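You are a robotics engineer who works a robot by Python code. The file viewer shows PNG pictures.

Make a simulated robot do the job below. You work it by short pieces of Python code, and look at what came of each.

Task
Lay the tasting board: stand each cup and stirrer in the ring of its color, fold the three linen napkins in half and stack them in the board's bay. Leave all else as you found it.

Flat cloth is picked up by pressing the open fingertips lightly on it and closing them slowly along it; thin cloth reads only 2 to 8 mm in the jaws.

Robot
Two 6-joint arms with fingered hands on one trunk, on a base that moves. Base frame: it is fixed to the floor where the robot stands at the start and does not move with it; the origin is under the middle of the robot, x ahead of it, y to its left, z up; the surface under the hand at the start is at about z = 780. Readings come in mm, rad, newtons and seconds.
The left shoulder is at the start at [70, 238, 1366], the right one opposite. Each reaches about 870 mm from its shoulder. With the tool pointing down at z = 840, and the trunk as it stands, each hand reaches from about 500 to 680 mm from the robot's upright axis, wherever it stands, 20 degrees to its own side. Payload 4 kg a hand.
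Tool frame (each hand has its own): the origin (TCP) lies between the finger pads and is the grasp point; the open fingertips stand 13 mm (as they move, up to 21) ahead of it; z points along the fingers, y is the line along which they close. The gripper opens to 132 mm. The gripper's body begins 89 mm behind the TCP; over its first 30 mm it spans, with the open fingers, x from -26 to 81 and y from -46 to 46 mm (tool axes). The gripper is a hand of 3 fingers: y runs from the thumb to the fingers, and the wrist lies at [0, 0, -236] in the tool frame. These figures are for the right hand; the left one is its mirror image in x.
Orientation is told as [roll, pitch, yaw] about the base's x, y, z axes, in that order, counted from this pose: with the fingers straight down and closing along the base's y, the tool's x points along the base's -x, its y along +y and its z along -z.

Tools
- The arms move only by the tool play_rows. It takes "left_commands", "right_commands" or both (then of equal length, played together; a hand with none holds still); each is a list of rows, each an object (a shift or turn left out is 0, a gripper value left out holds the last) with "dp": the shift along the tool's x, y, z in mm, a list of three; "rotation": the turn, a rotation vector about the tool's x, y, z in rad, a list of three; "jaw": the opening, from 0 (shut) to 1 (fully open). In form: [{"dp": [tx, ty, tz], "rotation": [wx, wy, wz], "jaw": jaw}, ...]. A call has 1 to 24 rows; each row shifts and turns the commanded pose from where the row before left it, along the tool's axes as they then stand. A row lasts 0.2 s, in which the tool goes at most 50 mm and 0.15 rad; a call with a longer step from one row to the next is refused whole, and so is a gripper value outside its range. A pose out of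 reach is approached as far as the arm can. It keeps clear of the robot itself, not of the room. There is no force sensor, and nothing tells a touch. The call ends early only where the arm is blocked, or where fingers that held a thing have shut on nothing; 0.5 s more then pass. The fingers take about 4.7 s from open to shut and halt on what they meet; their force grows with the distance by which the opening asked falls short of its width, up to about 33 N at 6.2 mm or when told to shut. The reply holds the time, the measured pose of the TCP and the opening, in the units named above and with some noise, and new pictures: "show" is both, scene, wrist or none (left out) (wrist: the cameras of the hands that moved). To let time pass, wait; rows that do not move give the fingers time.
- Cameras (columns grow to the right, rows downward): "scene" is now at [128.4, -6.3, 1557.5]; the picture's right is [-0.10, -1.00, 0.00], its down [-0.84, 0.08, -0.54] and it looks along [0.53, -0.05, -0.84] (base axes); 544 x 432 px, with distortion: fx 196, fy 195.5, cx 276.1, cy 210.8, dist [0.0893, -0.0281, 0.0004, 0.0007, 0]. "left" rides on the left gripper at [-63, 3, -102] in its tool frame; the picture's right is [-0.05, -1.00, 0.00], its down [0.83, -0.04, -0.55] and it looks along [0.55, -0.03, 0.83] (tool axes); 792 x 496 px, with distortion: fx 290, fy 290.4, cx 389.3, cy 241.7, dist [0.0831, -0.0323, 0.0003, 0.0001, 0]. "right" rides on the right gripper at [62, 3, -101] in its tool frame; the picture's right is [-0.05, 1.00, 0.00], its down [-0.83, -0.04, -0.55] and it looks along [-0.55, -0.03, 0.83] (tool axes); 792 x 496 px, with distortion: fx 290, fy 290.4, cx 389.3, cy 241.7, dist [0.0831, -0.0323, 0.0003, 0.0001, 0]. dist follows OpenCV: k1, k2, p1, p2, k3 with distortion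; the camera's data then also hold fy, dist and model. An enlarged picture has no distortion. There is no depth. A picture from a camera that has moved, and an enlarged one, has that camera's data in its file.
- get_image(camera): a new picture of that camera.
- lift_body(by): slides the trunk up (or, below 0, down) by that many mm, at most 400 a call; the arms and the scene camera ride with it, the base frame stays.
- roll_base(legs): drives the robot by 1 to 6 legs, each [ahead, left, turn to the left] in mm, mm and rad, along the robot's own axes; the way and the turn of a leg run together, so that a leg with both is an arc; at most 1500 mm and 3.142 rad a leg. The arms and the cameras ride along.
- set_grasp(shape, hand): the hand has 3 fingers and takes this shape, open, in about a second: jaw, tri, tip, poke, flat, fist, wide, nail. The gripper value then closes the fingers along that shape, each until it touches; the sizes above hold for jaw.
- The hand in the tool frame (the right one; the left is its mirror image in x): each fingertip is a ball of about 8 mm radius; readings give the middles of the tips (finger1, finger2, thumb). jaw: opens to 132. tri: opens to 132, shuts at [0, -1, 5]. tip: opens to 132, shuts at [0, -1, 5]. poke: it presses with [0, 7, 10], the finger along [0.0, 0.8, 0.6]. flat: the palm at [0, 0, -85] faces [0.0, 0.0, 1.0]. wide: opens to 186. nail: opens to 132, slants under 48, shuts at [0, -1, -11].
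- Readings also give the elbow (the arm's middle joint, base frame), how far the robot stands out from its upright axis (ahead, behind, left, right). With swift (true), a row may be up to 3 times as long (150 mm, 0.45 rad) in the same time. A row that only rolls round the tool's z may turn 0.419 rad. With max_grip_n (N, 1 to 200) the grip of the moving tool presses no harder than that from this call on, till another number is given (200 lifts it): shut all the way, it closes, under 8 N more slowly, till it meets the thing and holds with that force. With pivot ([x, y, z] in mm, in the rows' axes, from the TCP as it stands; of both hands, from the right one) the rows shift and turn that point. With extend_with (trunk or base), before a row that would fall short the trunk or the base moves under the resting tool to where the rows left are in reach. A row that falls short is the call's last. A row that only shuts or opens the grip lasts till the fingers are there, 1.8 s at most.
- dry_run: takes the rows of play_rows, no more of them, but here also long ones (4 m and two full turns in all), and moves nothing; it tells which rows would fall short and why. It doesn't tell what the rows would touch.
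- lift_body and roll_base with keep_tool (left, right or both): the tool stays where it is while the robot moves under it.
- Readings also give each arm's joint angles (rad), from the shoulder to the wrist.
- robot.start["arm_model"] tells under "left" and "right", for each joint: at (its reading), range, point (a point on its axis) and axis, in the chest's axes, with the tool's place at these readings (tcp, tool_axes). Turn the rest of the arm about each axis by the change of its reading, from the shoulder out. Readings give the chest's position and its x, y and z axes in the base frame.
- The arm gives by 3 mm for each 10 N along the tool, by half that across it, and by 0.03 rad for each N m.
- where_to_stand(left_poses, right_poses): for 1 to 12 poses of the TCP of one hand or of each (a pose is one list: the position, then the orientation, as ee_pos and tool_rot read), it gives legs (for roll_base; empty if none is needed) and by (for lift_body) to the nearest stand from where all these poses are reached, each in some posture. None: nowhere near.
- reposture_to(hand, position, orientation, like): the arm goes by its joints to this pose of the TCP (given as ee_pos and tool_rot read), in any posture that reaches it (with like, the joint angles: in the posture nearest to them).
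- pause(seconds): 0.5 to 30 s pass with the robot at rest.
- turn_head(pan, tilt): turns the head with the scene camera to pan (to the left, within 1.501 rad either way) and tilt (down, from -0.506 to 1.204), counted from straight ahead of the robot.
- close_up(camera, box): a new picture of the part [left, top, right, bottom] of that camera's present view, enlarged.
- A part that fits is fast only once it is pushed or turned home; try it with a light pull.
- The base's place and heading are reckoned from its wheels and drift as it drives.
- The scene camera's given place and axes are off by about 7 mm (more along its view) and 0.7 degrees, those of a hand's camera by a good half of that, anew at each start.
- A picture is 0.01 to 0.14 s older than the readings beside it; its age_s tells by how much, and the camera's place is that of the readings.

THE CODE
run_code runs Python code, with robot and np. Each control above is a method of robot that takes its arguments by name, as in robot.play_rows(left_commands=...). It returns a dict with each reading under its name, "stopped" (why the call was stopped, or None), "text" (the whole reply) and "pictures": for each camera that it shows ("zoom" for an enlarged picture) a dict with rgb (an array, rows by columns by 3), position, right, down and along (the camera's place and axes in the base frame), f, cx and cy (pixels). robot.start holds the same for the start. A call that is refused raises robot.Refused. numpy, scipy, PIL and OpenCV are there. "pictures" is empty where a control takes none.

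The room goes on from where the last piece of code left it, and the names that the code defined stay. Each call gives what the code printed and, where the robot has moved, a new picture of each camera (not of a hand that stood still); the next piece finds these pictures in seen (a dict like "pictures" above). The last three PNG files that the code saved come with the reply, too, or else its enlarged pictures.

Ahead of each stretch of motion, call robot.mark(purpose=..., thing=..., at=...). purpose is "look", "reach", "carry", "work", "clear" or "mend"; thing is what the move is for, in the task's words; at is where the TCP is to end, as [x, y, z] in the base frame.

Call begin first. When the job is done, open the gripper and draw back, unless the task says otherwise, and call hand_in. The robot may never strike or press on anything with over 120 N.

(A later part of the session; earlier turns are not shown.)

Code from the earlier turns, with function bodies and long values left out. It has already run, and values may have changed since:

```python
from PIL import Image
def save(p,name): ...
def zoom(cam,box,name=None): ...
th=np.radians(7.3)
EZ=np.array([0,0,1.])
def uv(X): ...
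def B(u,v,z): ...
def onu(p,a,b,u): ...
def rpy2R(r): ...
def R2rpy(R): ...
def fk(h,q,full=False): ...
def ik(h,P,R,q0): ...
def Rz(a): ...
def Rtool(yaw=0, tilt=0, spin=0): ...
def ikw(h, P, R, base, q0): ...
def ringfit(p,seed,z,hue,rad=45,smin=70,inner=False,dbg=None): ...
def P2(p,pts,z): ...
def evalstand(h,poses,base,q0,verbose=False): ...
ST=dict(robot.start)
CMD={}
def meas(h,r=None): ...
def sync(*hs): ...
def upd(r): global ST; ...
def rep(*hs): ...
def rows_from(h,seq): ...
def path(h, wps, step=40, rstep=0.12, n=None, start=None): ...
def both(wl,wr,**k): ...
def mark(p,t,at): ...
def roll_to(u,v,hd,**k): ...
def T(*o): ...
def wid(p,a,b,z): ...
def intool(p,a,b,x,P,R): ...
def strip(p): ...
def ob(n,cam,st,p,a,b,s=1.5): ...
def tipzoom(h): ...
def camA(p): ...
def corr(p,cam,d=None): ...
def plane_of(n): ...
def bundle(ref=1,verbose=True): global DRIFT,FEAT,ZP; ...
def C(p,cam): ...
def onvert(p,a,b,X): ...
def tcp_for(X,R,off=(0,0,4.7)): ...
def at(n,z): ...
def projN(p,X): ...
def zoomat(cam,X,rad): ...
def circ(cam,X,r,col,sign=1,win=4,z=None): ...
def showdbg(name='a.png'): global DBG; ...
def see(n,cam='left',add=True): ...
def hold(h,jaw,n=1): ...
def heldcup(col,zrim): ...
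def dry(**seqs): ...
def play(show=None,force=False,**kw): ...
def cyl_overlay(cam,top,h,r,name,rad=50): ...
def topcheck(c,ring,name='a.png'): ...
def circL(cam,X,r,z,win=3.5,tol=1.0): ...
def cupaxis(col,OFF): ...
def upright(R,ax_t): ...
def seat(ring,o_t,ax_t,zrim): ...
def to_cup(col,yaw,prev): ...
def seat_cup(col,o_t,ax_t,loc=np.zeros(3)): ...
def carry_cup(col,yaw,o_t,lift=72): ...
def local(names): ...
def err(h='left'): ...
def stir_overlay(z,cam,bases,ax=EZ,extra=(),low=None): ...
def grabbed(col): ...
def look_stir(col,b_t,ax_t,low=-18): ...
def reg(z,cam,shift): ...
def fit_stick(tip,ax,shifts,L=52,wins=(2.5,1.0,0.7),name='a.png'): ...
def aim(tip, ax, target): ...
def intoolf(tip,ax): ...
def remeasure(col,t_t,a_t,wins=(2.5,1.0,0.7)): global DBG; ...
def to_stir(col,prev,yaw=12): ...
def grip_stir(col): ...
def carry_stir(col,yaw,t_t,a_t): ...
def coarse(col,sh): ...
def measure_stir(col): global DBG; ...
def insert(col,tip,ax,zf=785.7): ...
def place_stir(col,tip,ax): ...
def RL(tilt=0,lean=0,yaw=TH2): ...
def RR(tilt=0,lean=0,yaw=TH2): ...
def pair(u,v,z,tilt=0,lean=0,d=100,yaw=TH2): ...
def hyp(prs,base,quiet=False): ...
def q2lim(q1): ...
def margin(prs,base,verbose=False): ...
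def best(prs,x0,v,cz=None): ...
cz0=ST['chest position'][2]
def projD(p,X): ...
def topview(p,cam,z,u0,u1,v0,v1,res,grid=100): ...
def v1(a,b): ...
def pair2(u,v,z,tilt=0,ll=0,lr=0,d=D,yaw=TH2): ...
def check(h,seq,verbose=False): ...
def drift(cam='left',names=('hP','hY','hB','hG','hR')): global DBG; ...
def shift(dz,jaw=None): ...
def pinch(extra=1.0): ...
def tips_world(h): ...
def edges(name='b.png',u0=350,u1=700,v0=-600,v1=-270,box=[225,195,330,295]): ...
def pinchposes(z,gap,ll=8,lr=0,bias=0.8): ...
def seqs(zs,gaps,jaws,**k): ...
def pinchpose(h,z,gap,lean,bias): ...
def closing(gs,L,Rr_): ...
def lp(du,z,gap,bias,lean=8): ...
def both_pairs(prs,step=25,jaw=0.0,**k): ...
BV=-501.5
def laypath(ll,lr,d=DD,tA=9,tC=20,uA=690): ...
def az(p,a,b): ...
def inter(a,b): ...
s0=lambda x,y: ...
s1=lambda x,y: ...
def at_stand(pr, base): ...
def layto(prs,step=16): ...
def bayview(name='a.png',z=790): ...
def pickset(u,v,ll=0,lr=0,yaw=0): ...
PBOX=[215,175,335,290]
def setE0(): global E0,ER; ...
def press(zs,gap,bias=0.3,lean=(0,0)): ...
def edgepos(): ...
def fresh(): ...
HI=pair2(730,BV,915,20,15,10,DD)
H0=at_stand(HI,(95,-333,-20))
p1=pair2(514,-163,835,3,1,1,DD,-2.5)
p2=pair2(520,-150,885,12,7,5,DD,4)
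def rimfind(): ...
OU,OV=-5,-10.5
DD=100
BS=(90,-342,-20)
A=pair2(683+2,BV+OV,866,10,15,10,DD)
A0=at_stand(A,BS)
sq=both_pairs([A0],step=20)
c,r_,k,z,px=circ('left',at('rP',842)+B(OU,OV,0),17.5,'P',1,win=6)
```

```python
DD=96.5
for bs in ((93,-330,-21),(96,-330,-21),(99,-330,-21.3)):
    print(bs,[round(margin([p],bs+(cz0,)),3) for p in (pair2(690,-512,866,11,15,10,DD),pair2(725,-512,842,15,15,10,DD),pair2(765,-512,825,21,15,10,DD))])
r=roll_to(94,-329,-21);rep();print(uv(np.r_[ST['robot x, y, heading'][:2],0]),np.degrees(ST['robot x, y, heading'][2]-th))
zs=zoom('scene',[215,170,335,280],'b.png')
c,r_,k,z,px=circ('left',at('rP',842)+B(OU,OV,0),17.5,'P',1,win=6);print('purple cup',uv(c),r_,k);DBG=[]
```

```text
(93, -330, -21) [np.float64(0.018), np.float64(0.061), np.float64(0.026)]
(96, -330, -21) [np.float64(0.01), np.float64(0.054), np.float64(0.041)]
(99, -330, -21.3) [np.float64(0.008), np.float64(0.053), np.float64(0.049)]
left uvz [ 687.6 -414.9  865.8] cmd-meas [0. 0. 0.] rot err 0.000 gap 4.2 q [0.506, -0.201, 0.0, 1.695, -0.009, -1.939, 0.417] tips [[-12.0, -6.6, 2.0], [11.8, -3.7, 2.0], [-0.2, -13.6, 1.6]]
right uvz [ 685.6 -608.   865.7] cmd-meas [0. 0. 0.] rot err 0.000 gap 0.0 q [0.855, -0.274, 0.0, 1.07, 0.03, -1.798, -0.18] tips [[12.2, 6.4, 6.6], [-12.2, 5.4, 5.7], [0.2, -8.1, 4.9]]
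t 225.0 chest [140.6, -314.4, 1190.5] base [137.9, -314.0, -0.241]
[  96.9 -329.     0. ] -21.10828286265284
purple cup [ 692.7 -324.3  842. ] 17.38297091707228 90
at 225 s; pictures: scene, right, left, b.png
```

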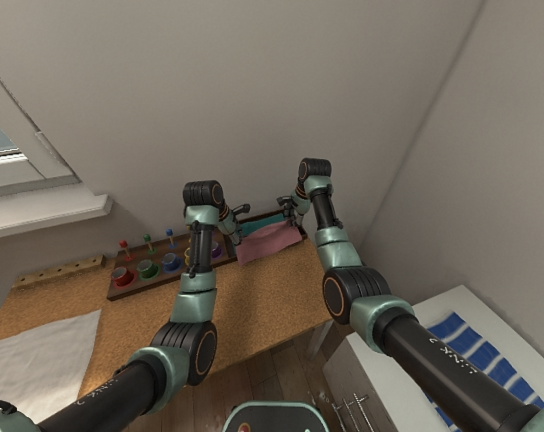

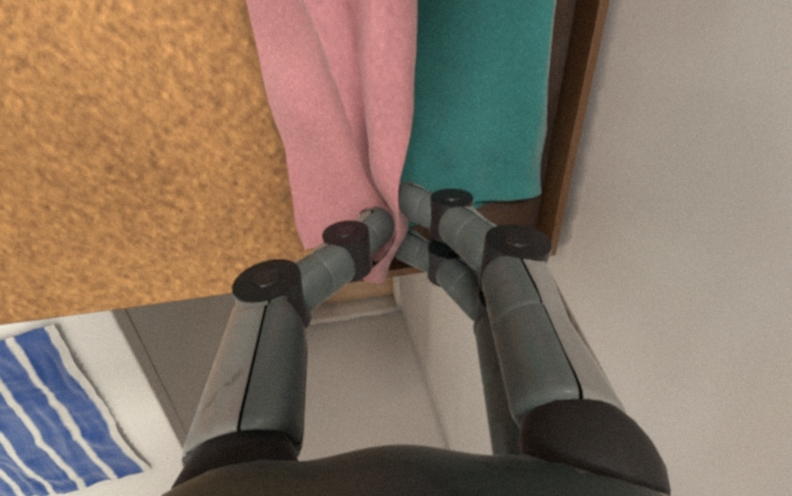

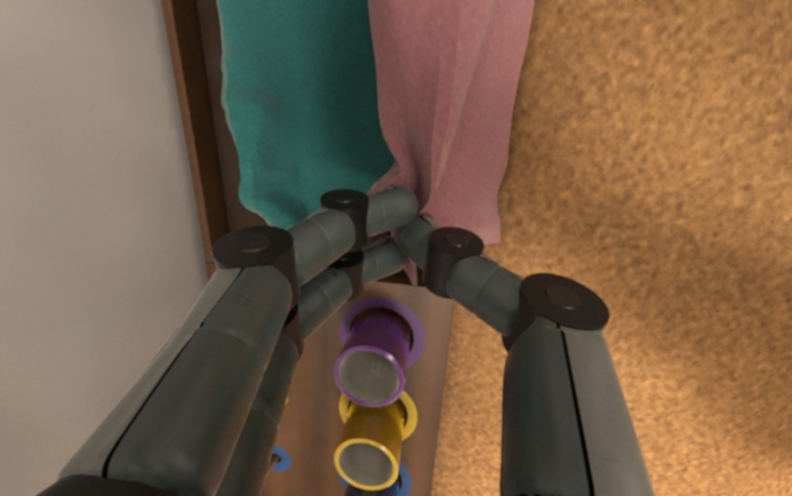

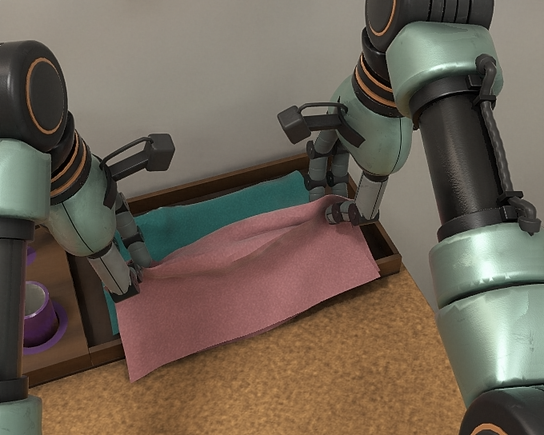

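```python
BV2=-510.5
def lay2(steps,step=16):
    # steps: (uL,uR,z,tiltL,tiltR)
    wl,wr=[],[]
    for uL,uR,z,tl,tr in steps:
        half=np.sqrt((2*DD)**2-((uL-LOFF)-(uR-ROFF))**2)/2
        wl.append((B(uL,BV2+half,z),RL(tl,15),0.0));wr.append((B(uR,BV2-half,z),RR(tr,10),0.0))
    sq=both(wl,wr,step=step)
    for h in sq: check(h,sq[h])
    play(**sq);rep()
LOFF,ROFF=9,1;DD=96.5
lay2([(728,715,848,16,14),(762,738,836,22,18)])
save(bayview(z=797),'b.png')
```

```text
left n 6 err 0.0 margin 0.11 body 0.034 maxdq 0.07 q [0.53, -0.14, 0.0, 1.51, -0.04, -1.59, 0.37]
right n 6 err 0.0 margin 0.13 body 0.045 maxdq 0.06 q [0.94, -0.26, 0.0, 0.78, 0.08, -1.47, -0.22]
left uvz [ 762.7 -414.3  835.7] cmd-meas [-0.7 -0.1  0.3] rot err 0.003 gap 4.2 q [0.52, -0.148, 0.0, 1.527, -0.045, -1.595, 0.365] tips [[-12.0, -6.6, 2.0], [11.8, -3.7, 2.0], [-0.2, -13.6, 1.6]]
right uvz [ 738.3 -606.5  835.2] cmd-meas [-0.3 -0.1  0.8] rot err 0.005 gap 0.0 q [0.927, -0.26, 0.0, 0.819, 0.077, -1.489, -0.215] tips [[12.2, 6.4, 6.6], [-12.4, 5.8, 5.8], [0.2, -8.1, 4.9]]
t 226.9 chest [140.9, -314.4, 1190.5] base [137.8, -314.0, -0.241]
at 227 s; pictures: scene, right, left, a.png, b.png
```

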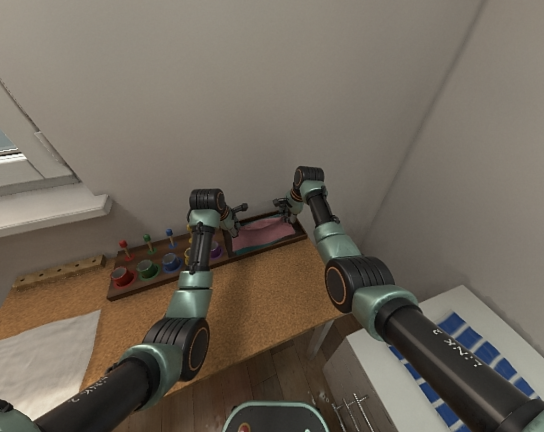

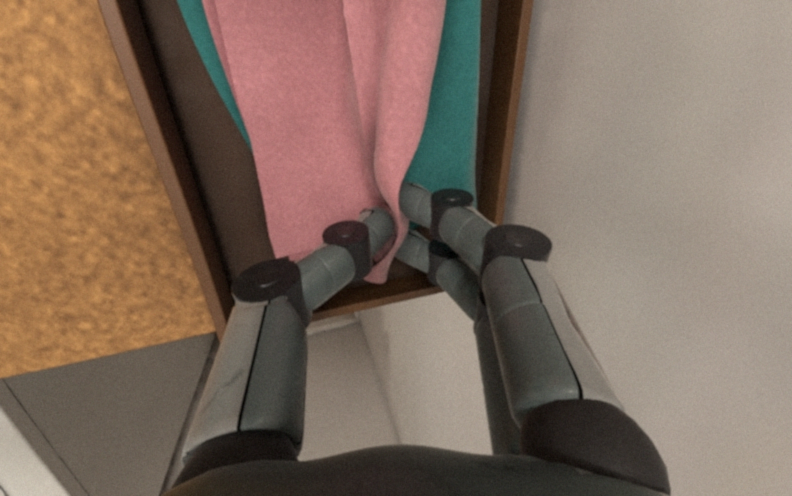

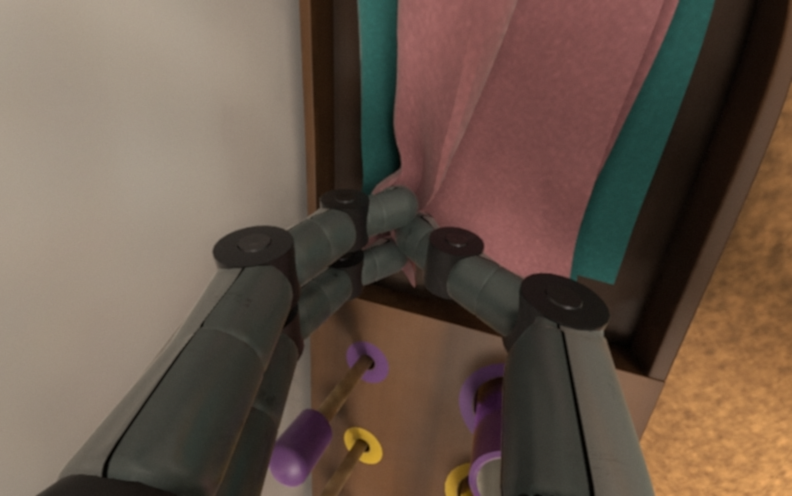

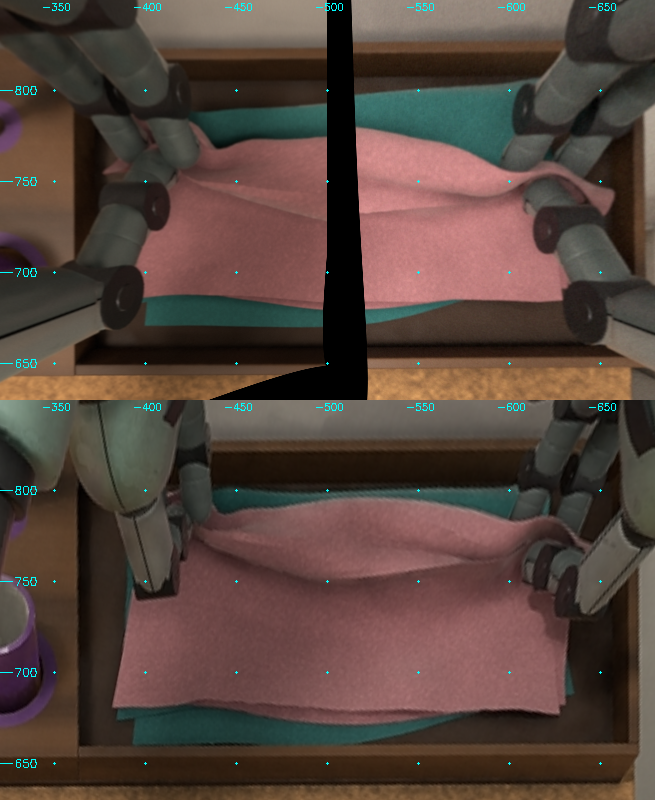

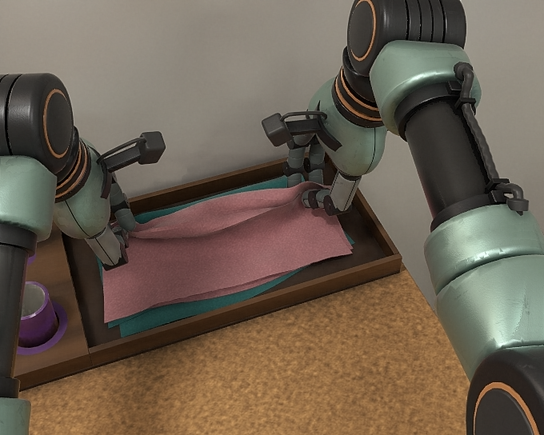

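```python
a=zoom('left',[300,120,500,320]);b=zoom('scene',[215,205,275,265])
def gam(z,g=0.7): return (255*(np.asarray(z['rgb']).astype(float)/255)**g).astype('uint8')
Image.fromarray(gam(a)).save('a.png');Image.fromarray(gam(b)).resize((1088,870),Image.BICUBIC).save('b.png')
```

```text
at 227 s; pictures: a.png, b.png
```

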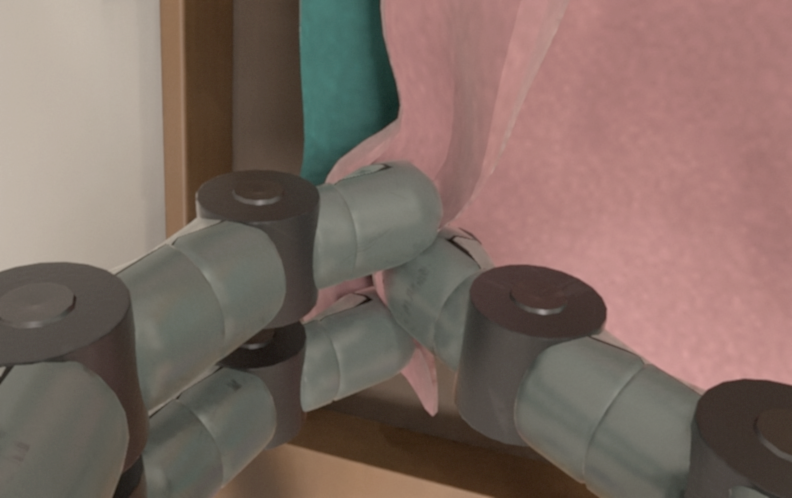

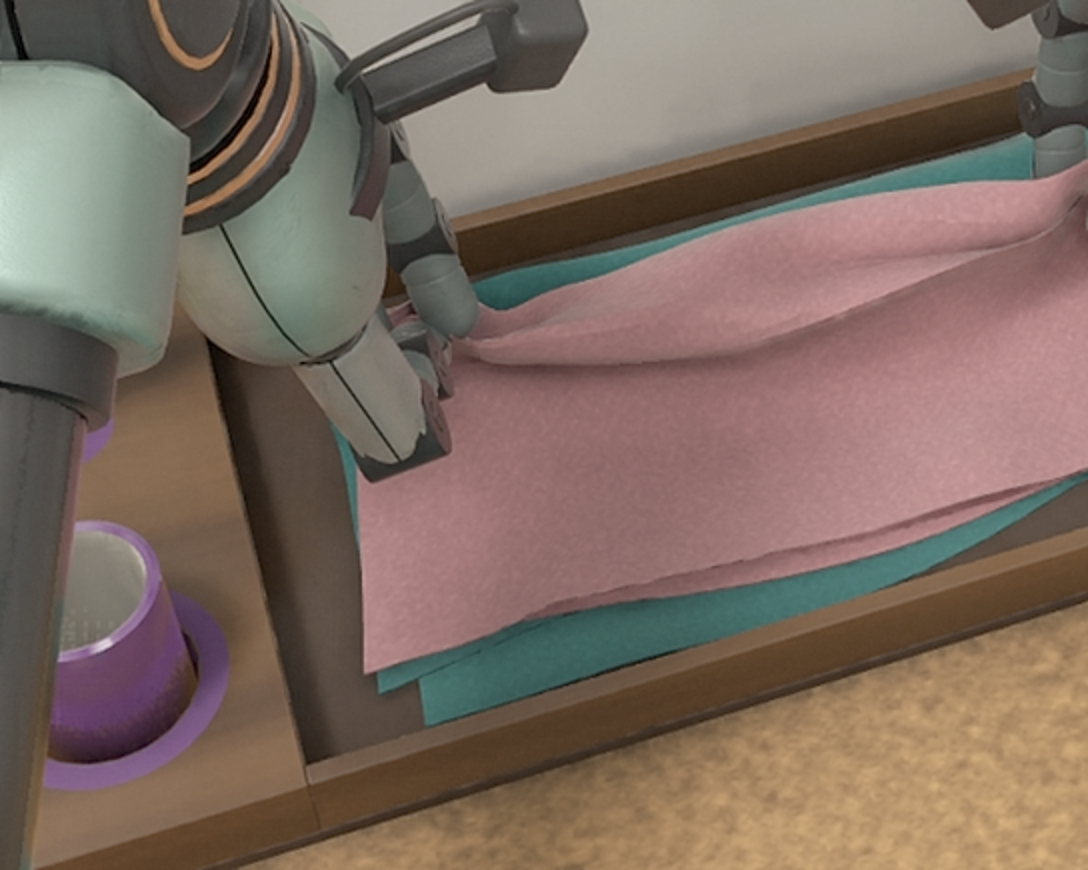

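```python
lay2([(763,741,824,23,19)],step=7)
bayview('c.png',z=797)
mark('clear','pink napkin',CMD['left'][0]+EZ*70)
play(**{h:hold(h,42/132) for h in ('left','right')});rep()
save(bayview(z=797),'b.png')
```

```text
left n 3 err 0.0 margin 0.26 body 0.072 maxdq 0.02 q [0.5, -0.15, 0.0, 1.5, -0.05, -1.54, 0.36]
right n 3 err 0.0 margin 0.14 body 0.068 maxdq 0.04 q [0.93, -0.26, 0.0, 0.76, 0.09, -1.42, -0.23]
left uvz [ 763.5 -414.6  824.3] cmd-meas [-0.5  0.3 -0.3] rot err 0.003 gap 4.2 q [0.499, -0.152, 0.0, 1.52, -0.056, -1.55, 0.361] tips [[-12.0, -6.6, 2.0], [12.6, -4.7, 1.8], [-0.2, -13.6, 1.6]]
right uvz [ 741.5 -606.9  824. ] cmd-meas [-0.5  0.2  0. ] rot err 0.004 gap 0.0 q [0.909, -0.258, 0.0, 0.81, 0.08, -1.44, -0.227] tips [[12.2, 6.4, 6.6], [-12.4, 5.8, 5.8], [0.2, -8.1, 4.9]]
t 227.8 chest [140.9, -314.5, 1190.5] base [137.9, -314.0, -0.241]
left uvz [ 763.4 -414.9  824. ] cmd-meas [-0.4  0.6  0. ] rot err 0.004 gap 43.8 q [0.497, -0.154, 0.0, 1.518, -0.058, -1.548, 0.36] tips [[-11.8, 29.2, 5.3], [11.7, 28.9, 4.7], [-0.2, -30.6, 4.8]]
right uvz [ 741.4 -607.1  824.1] cmd-meas [-0.4  0.4 -0.1] rot err 0.004 gap 42.2 q [0.909, -0.258, 0.0, 0.81, 0.08, -1.44, -0.227] tips [[12.1, 29.2, 5.3], [-11.3, 28.9, 5.8], [0.7, -29.6, 3.9]]
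t 229.6 chest [140.9, -314.4, 1190.5] base [137.9, -314.0, -0.241]
at 230 s; pictures: scene, right, left, c.png, a.png, b.png
```

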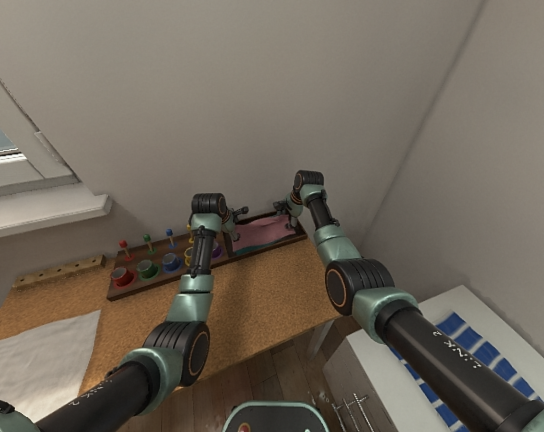

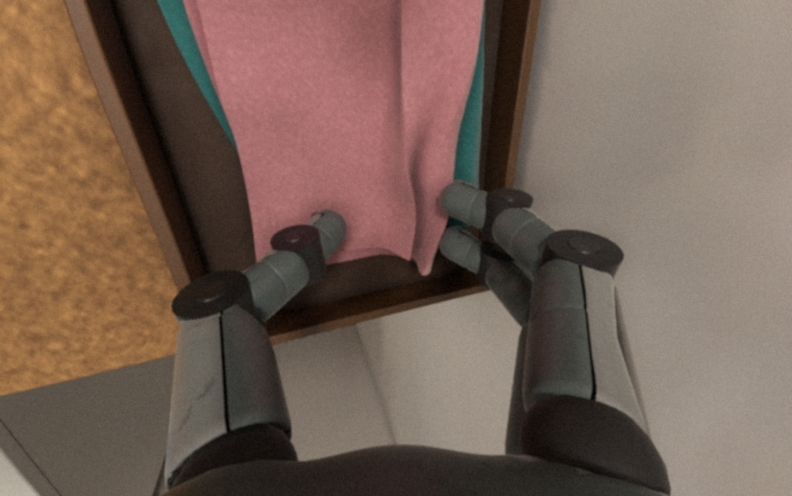

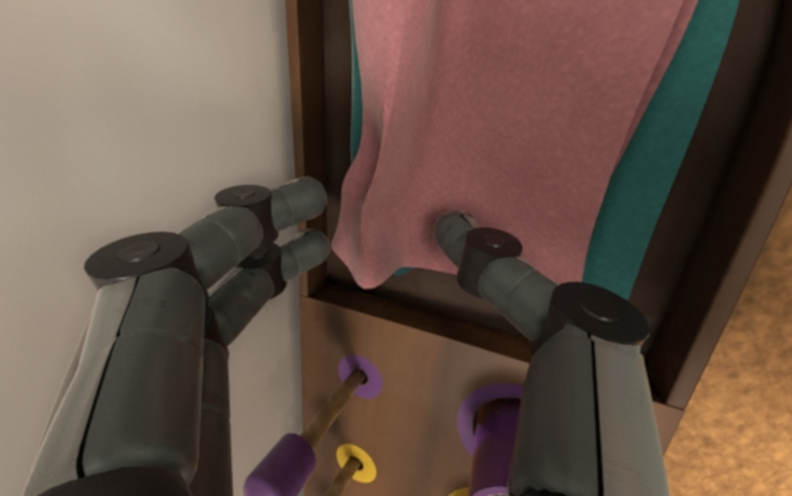

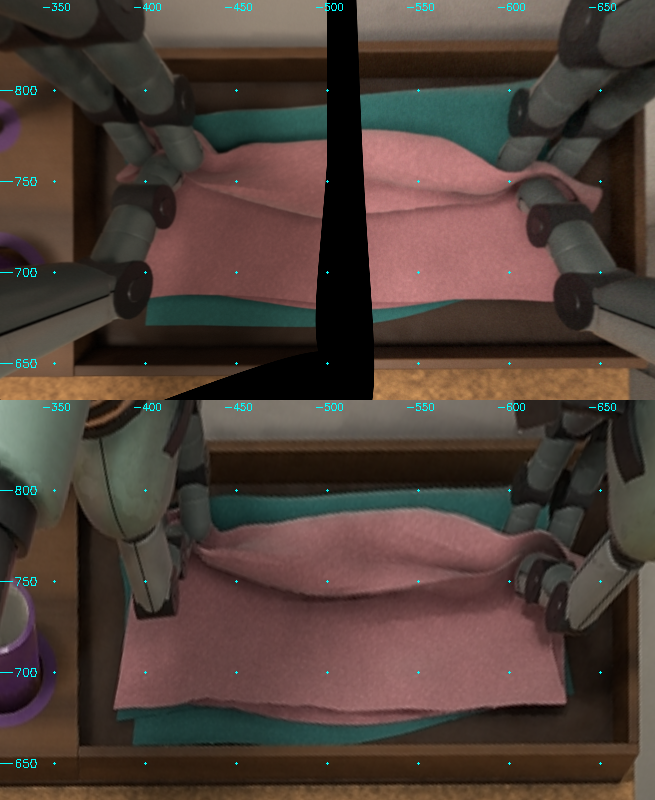

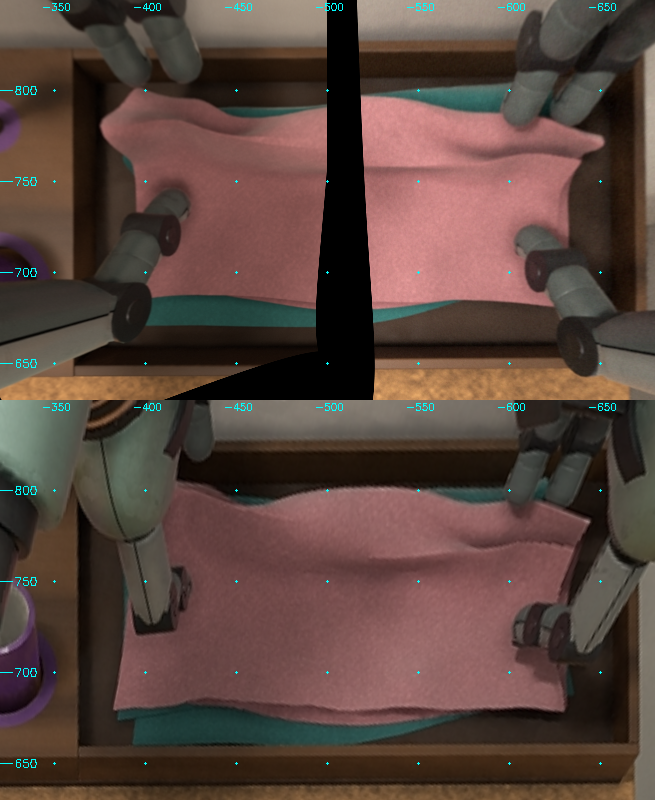

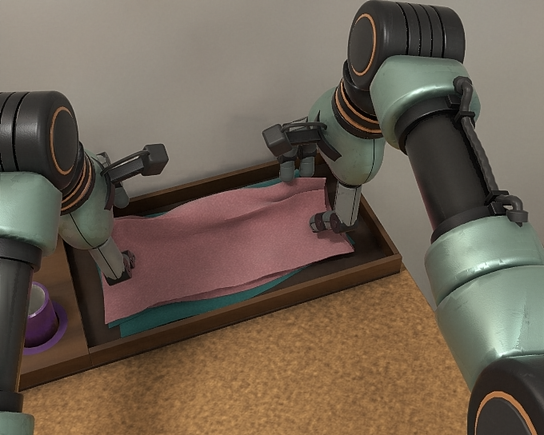

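```python
Pl,Rl=CMD['left'];Pr,Rr=CMD['right']
UP=pair2(738,BV2,890,22,15,10,DD)
sq=both([(Pl+B(2,0,14),Rl,60/132,7),(Pl+B(0,0,42),Rl,84/132,14),(*UP[0],84/132,20)],[(Pr+B(20,0,6),Rr,60/132,7),(Pr+B(24,0,36),Rr,84/132,14),(*UP[1],84/132,20)])
for h in sq: check(h,sq[h])
play(**sq);rep()
save(bayview(z=800),'b.png')
```

```text
left n 8 err 0.0 margin 0.20 body 0.029 maxdq 0.06 q [0.54, -0.2, 0.0, 1.68, -0.09, -1.76, 0.36]
right n 8 err 0.0 margin 0.13 body 0.050 maxdq 0.23 q [0.92, -0.27, 0.0, 0.99, 0.08, -1.58, -0.21]
left uvz [ 736.6 -414.3  889.8] cmd-meas [-0.1  0.2  0.2] rot err 0.003 gap 81.0 q [0.531, -0.204, 0.0, 1.696, -0.099, -1.772, 0.354] tips [[-12.6, 50.6, 4.8], [11.8, 50.2, 5.2], [-0.4, -51.3, 4.2]]
right uvz [ 739.7 -607.1  889.7] cmd-meas [-0.1  0.1  0.3] rot err 0.005 gap 81.6 q [0.906, -0.272, 0.0, 1.014, 0.077, -1.595, -0.211] tips [[11.9, 50.2, 5.5], [-12.0, 49.0, 5.1], [-0.6, -50.4, 4.4]]
t 231.7 chest [140.7, -314.5, 1190.5] base [137.8, -314.0, -0.241]
at 232 s; pictures: scene, right, left, a.png, b.png
```

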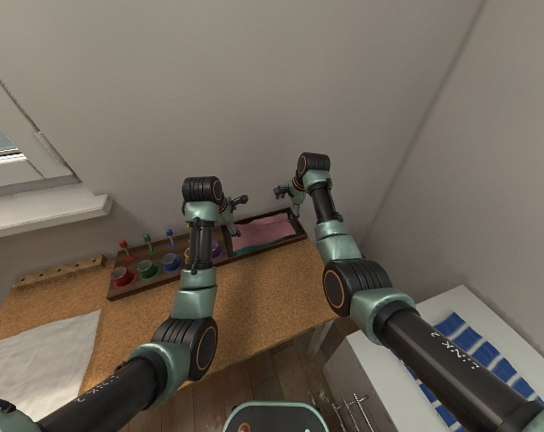

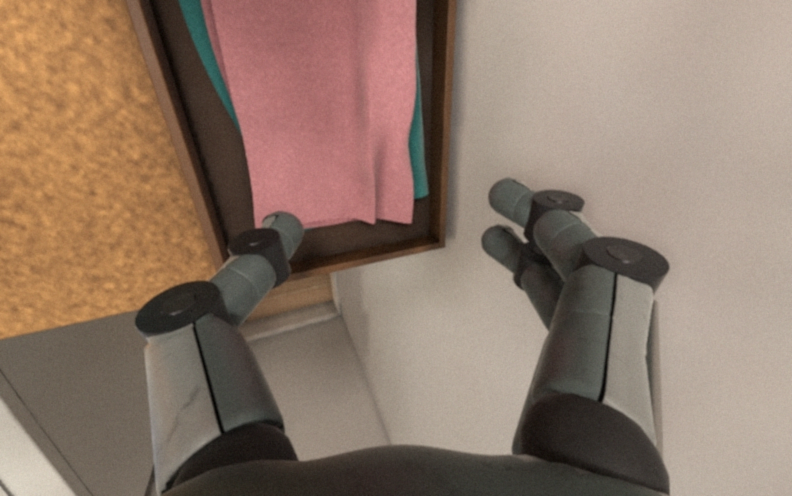

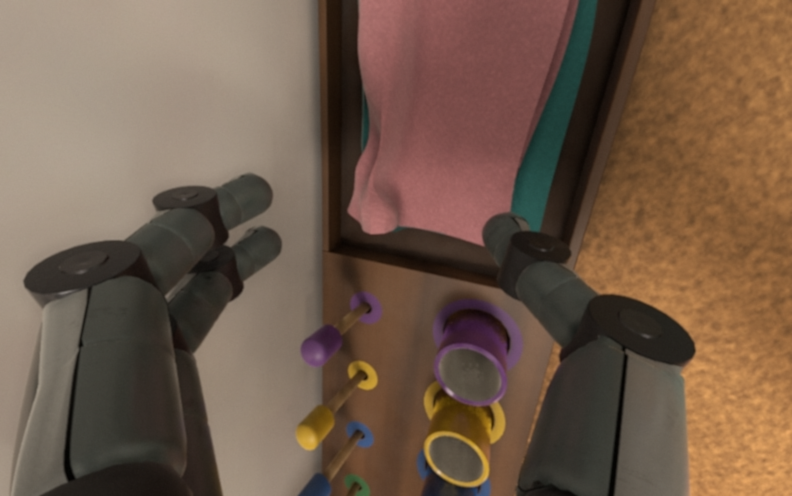

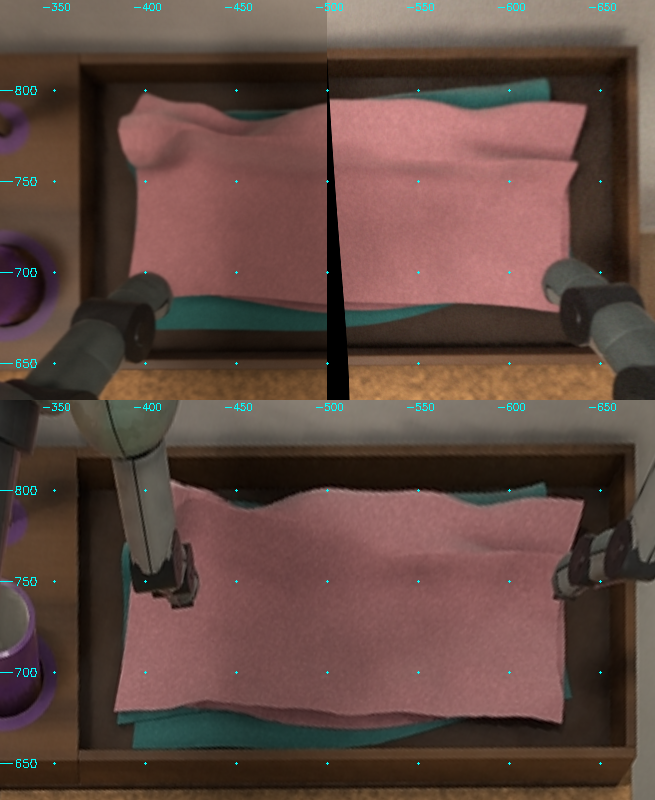

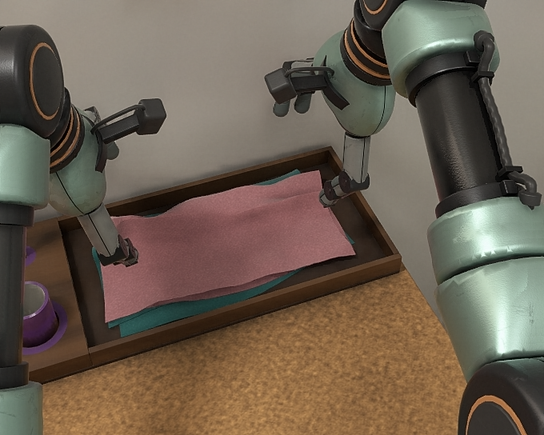

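```python
def roll_via(pts):
    x,y,a=ST['robot x, y, heading'];legs=[]
    for u,v,hd in pts:
        T_=B(u,v,0);phi=th+np.radians(hd)-a;d=Rz(-(a+phi/2))@np.array([T_[0]-x,T_[1]-y,0]);s=1 if abs(phi)<1e-4 else (phi/2)/np.sin(phi/2)
        legs.append([float(d[0]*s),float(d[1]*s),float(phi)]);x,y,a=T_[0],T_[1],a+phi
    r=upd(robot.roll_base(legs=legs));sync();print('base',uv(np.r_[ST['robot x, y, heading'][:2],0]),np.degrees(ST['robot x, y, heading'][2]-th));return r
mark('reach','white napkin',B(500,219,793))
roll_via([(15,-250,-18),(-135,122,0)]);rep()
zs=edges('b.png',345,695,-50,290,PBOX);save(zs,'a.png')
zb_=zoom('scene',[335,170,455,235],'c.png')
```

```text
base [-141.7  115.9    0. ] 1.0078880293969354
left uvz [483.9 269.8 890.1] cmd-meas [0. 0. 0.] rot err 0.000 gap 81.0 q [0.531, -0.202, 0.0, 1.696, -0.099, -1.772, 0.354] tips [[-12.6, 50.6, 4.8], [11.8, 50.2, 5.2], [-0.4, -51.3, 4.2]]
right uvz [557.1  91.4 889.9] cmd-meas [0. 0. 0.] rot err 0.000 gap 81.6 q [0.897, -0.276, 0.0, 1.03, 0.072, -1.595, -0.213] tips [[11.9, 50.2, 5.5], [-12.0, 49.0, 5.1], [-0.6, -50.4, 4.4]]
t 235.4 chest [-152.8, 94.5, 1190.5] base [-155.3, 97.0, 0.145]
at 235 s; pictures: scene, right, left, b.png, a.png, c.png
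```

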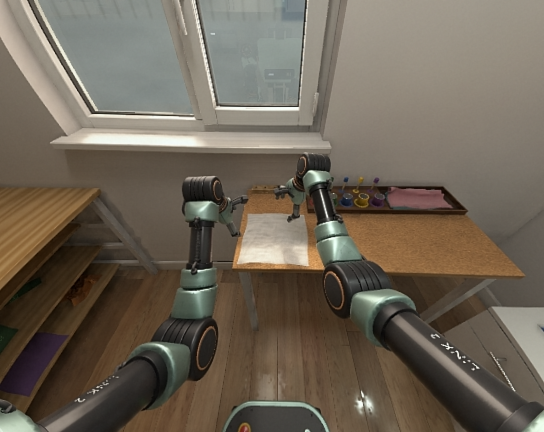

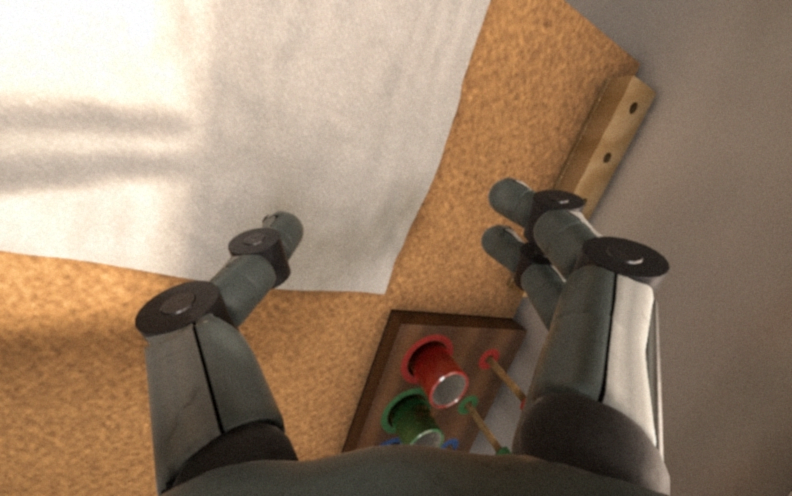

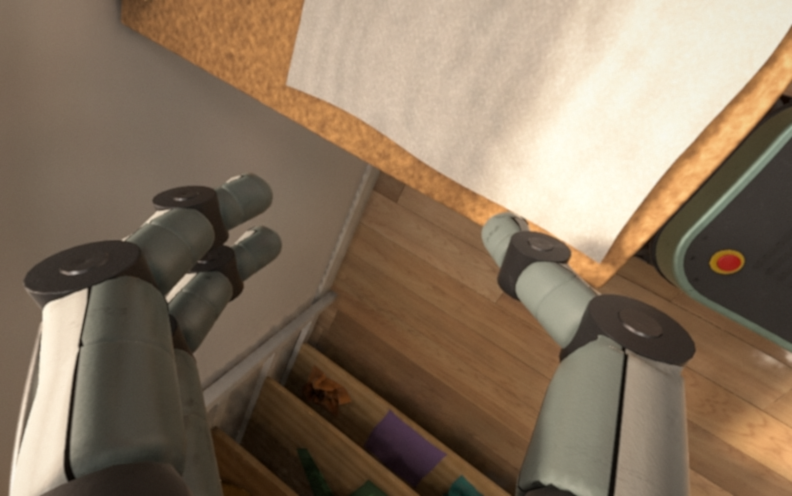

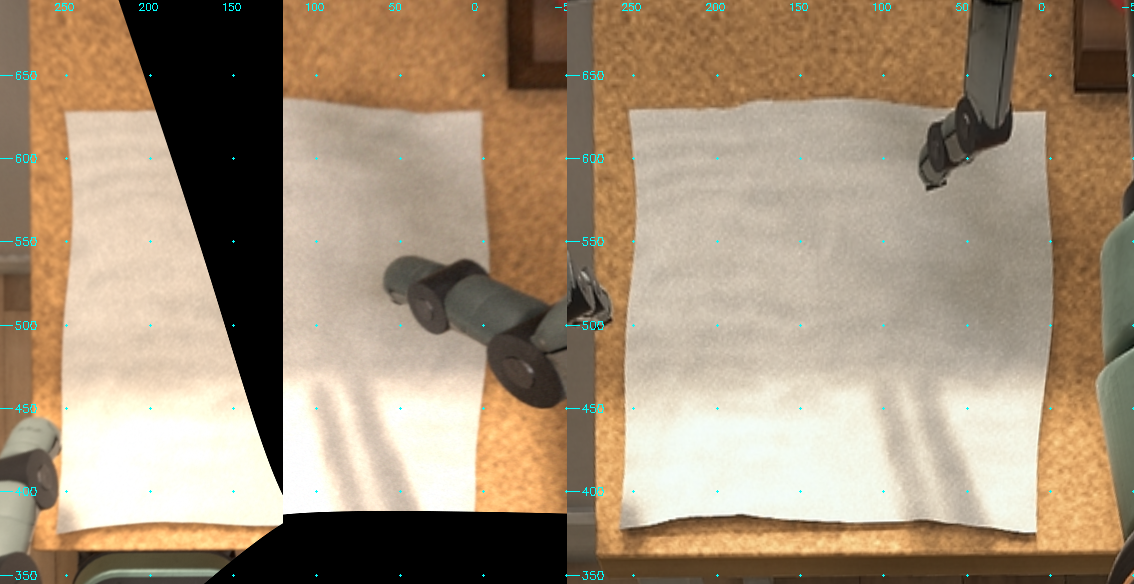

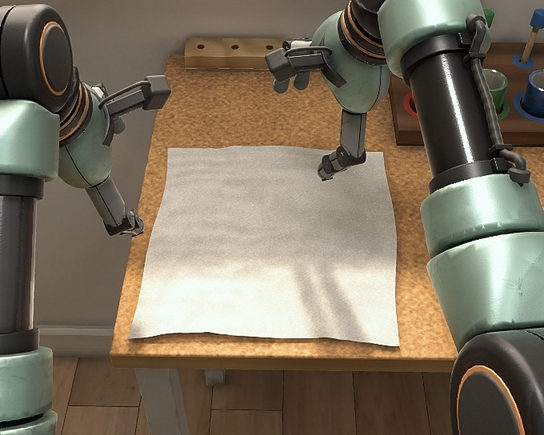

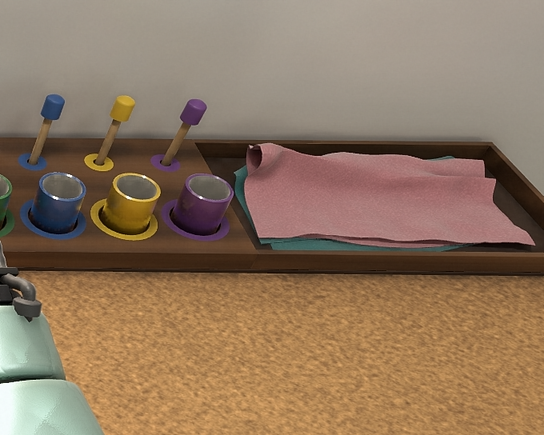

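```python
import inspect
rep()
zs=edges('b.png',345,695,-50,290,PBOX)
s=robot.get_image(camera='scene')['pictures']['scene']
Image.fromarray(np.asarray(s['rgb']).astype('uint8')).resize((1088,864)).save('a.png')
print(LOFF,ROFF,OU,OV)
```

```text
left uvz [483.9 269.8 890.1] cmd-meas [0. 0. 0.] rot err 0.000 gap 81.0 q [0.531, -0.202, 0.0, 1.696, -0.099, -1.772, 0.354] tips [[-12.6, 50.6, 4.8], [11.8, 50.2, 5.2], [-0.4, -51.3, 4.2]]
right uvz [557.1  91.4 889.9] cmd-meas [0. 0. 0.] rot err 0.000 gap 81.6 q [0.897, -0.276, 0.0, 1.03, 0.072, -1.595, -0.213] tips [[11.9, 50.2, 5.5], [-12.0, 49.0, 5.1], [-0.6, -50.4, 4.4]]
t 235.4 chest [-152.8, 94.5, 1190.5] base [-155.3, 97.0, 0.145]
9 1 -5 -10.5
at 235 s; pictures: b.png, a.png
```

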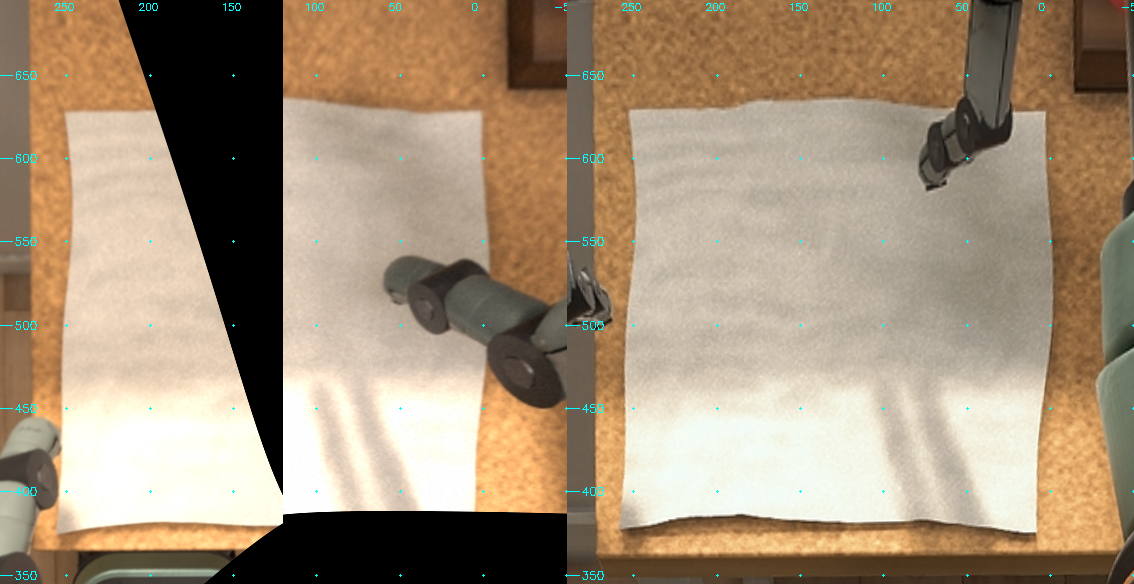

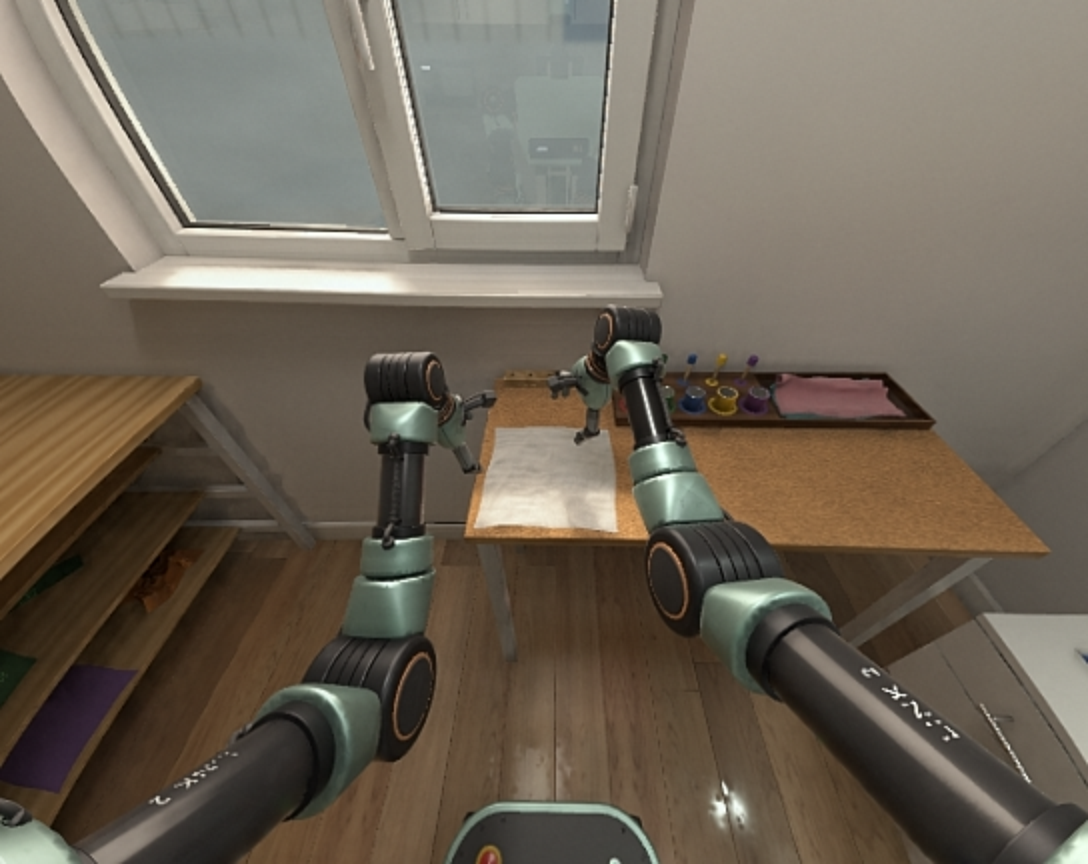

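```python
NU,NV,NY,DD=504.0,124.5,-0.5,96.0
E0={h:np.zeros(3) for h in CMD};G0=84
hl=pinchpose('left',799.5,G0,0,0.3);hr=pinchpose('right',799.5,G0,0,0.3)
sq=both([(*hl,G0/132)],[(*hr,G0/132)],step=25,rstep=0.09)
for h in sq: check(h,sq[h])
mark('reach','white napkin',hr[0])
play(**sq);rep();setE0()
for h in CMD: print(tips_world(h))
zs=edges('b.png',345,695,-50,290,PBOX)
```

```text
left n 8 err 0.0 margin 0.16 body 0.032 maxdq 0.17 q [0.92, -0.24, 0.0, 0.77, -0.15, -1.69, 0.16]
right n 8 err 0.0 margin 0.12 body 0.037 maxdq 0.06 q [0.92, -0.26, 0.0, 0.78, -0.16, -1.7, 0.21]
left uvz [506.1 220.2 804.5] cmd-meas [-0.8  0.3 -0.4] rot err 0.005 gap 81.0 q [0.911, -0.246, 0.0, 0.803, -0.154, -1.714, 0.15] tips [[-12.6, 50.6, 4.8], [11.8, 50.2, 5.2], [-0.4, -51.3, 4.2]]
right uvz [503.5  27.9 804. ] cmd-meas [0.1 0.6 0.1] rot err 0.003 gap 81.6 q [0.892, -0.267, 0.0, 0.829, -0.173, -1.723, 0.199] tips [[11.9, 50.2, 5.5], [-12.0, 49.0, 5.1], [-0.6, -50.4, 4.4]]
t 237.5 chest [-152.1, 94.2, 1190.5] base [-155.4, 97.1, 0.145]
E0 {'left': array([-0.8,  0.3, -0.4]), 'right': array([0.1, 0.6, 0.1])}
[[556.6 206.9 800.2]
 [556.5 231.3 799.7]
 [454.8 220.4 799.8]]
[[553.9  39.5 799. ]
 [552.5  15.6 799.5]
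 [453.2  27.7 799. ]]
at 238 s; pictures: scene, right, left, b.png
```

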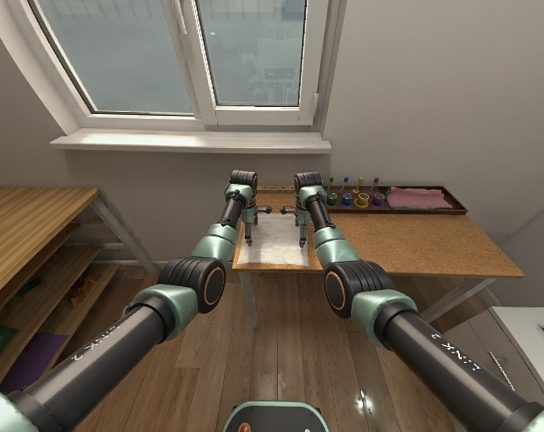

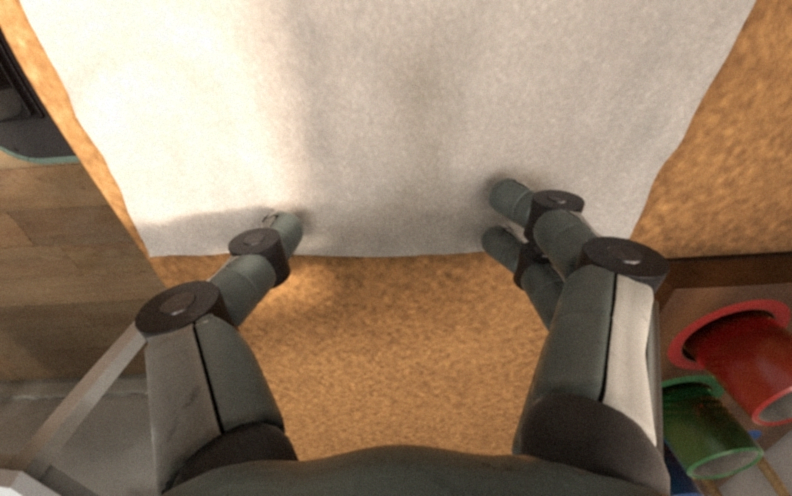

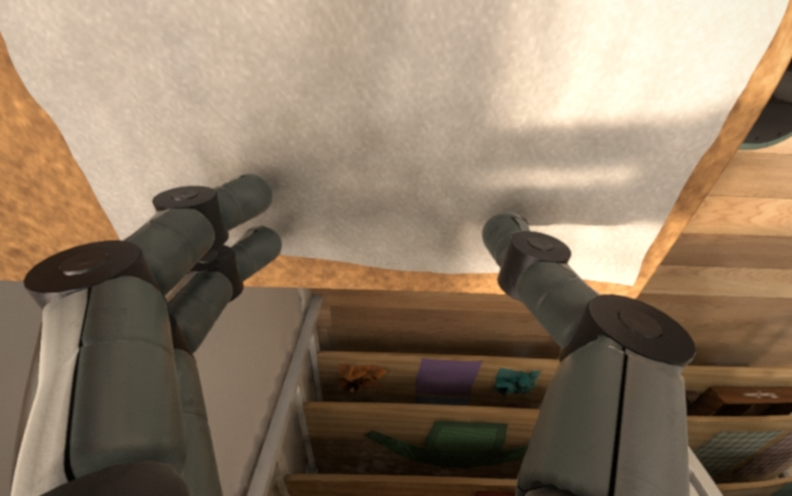

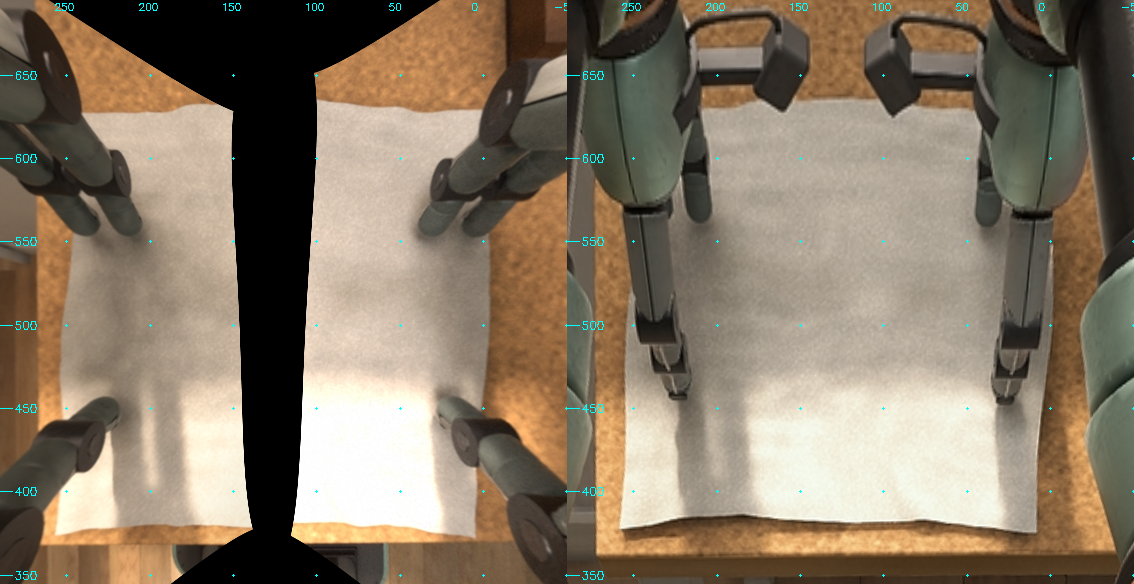

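```python
e0=edgepos()
mark('work','white napkin',pinchpose('right',787.3,G0,0,0.3)[0])
press([793,789,787.3],G0)
play(**closing([79,75,71,67,63,59],(787.3,0,0.3),(787.3,0,0.3)))
rep();e1=edgepos()
zs=edges('b.png',345,695,-50,290,PBOX)
```

```text
left far 627.5 near 380.0 | beyond fingers 71.0 behind thumb 74.8  diff -3.8 tips z [800.2 799.7 799.8] gap 81.0 give 0.0
right far 628.5 near 378.5 | beyond fingers 75.3 behind thumb 74.7  diff 0.6 tips z [799.  799.5 799. ] gap 81.6 give 0.0
left uvz [504.2 220.3 793.5] cmd-meas [ 0.3  0.5 -2.1] rot err 0.006 gap 53.4 q [0.901, -0.244, 0.0, 0.784, -0.152, -1.684, 0.152] tips [[-12.0, 31.5, 3.8], [11.9, 33.9, 3.7], [0.3, -35.0, 2.8]]
right uvz [503.5  29.1 793.5] cmd-meas [ 0.2 -0.  -1.6] rot err 0.004 gap 58.6 q [0.894, -0.265, 0.0, 0.791, -0.169, -1.684, 0.202] tips [[12.6, 33.9, 4.9], [-12.0, 38.6, 4.6], [0.0, -38.1, 4.3]]
t 243.9 chest [-153.6, 93.6, 1190.6] base [-155.4, 97.1, 0.145]
left far 616.5 near 398.0 | beyond fingers 79.6 behind thumb 71.2  diff 8.4 tips z [790.  790.1 790.3] gap 53.4 give 1.6
right far 599.0 near 420.0 | beyond fingers 59.2 behind thumb 45.4  diff 13.8 tips z [789.1 789.4 788.7] gap 58.6 give 1.6
at 245 s; pictures: scene, right, left, b.png
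```

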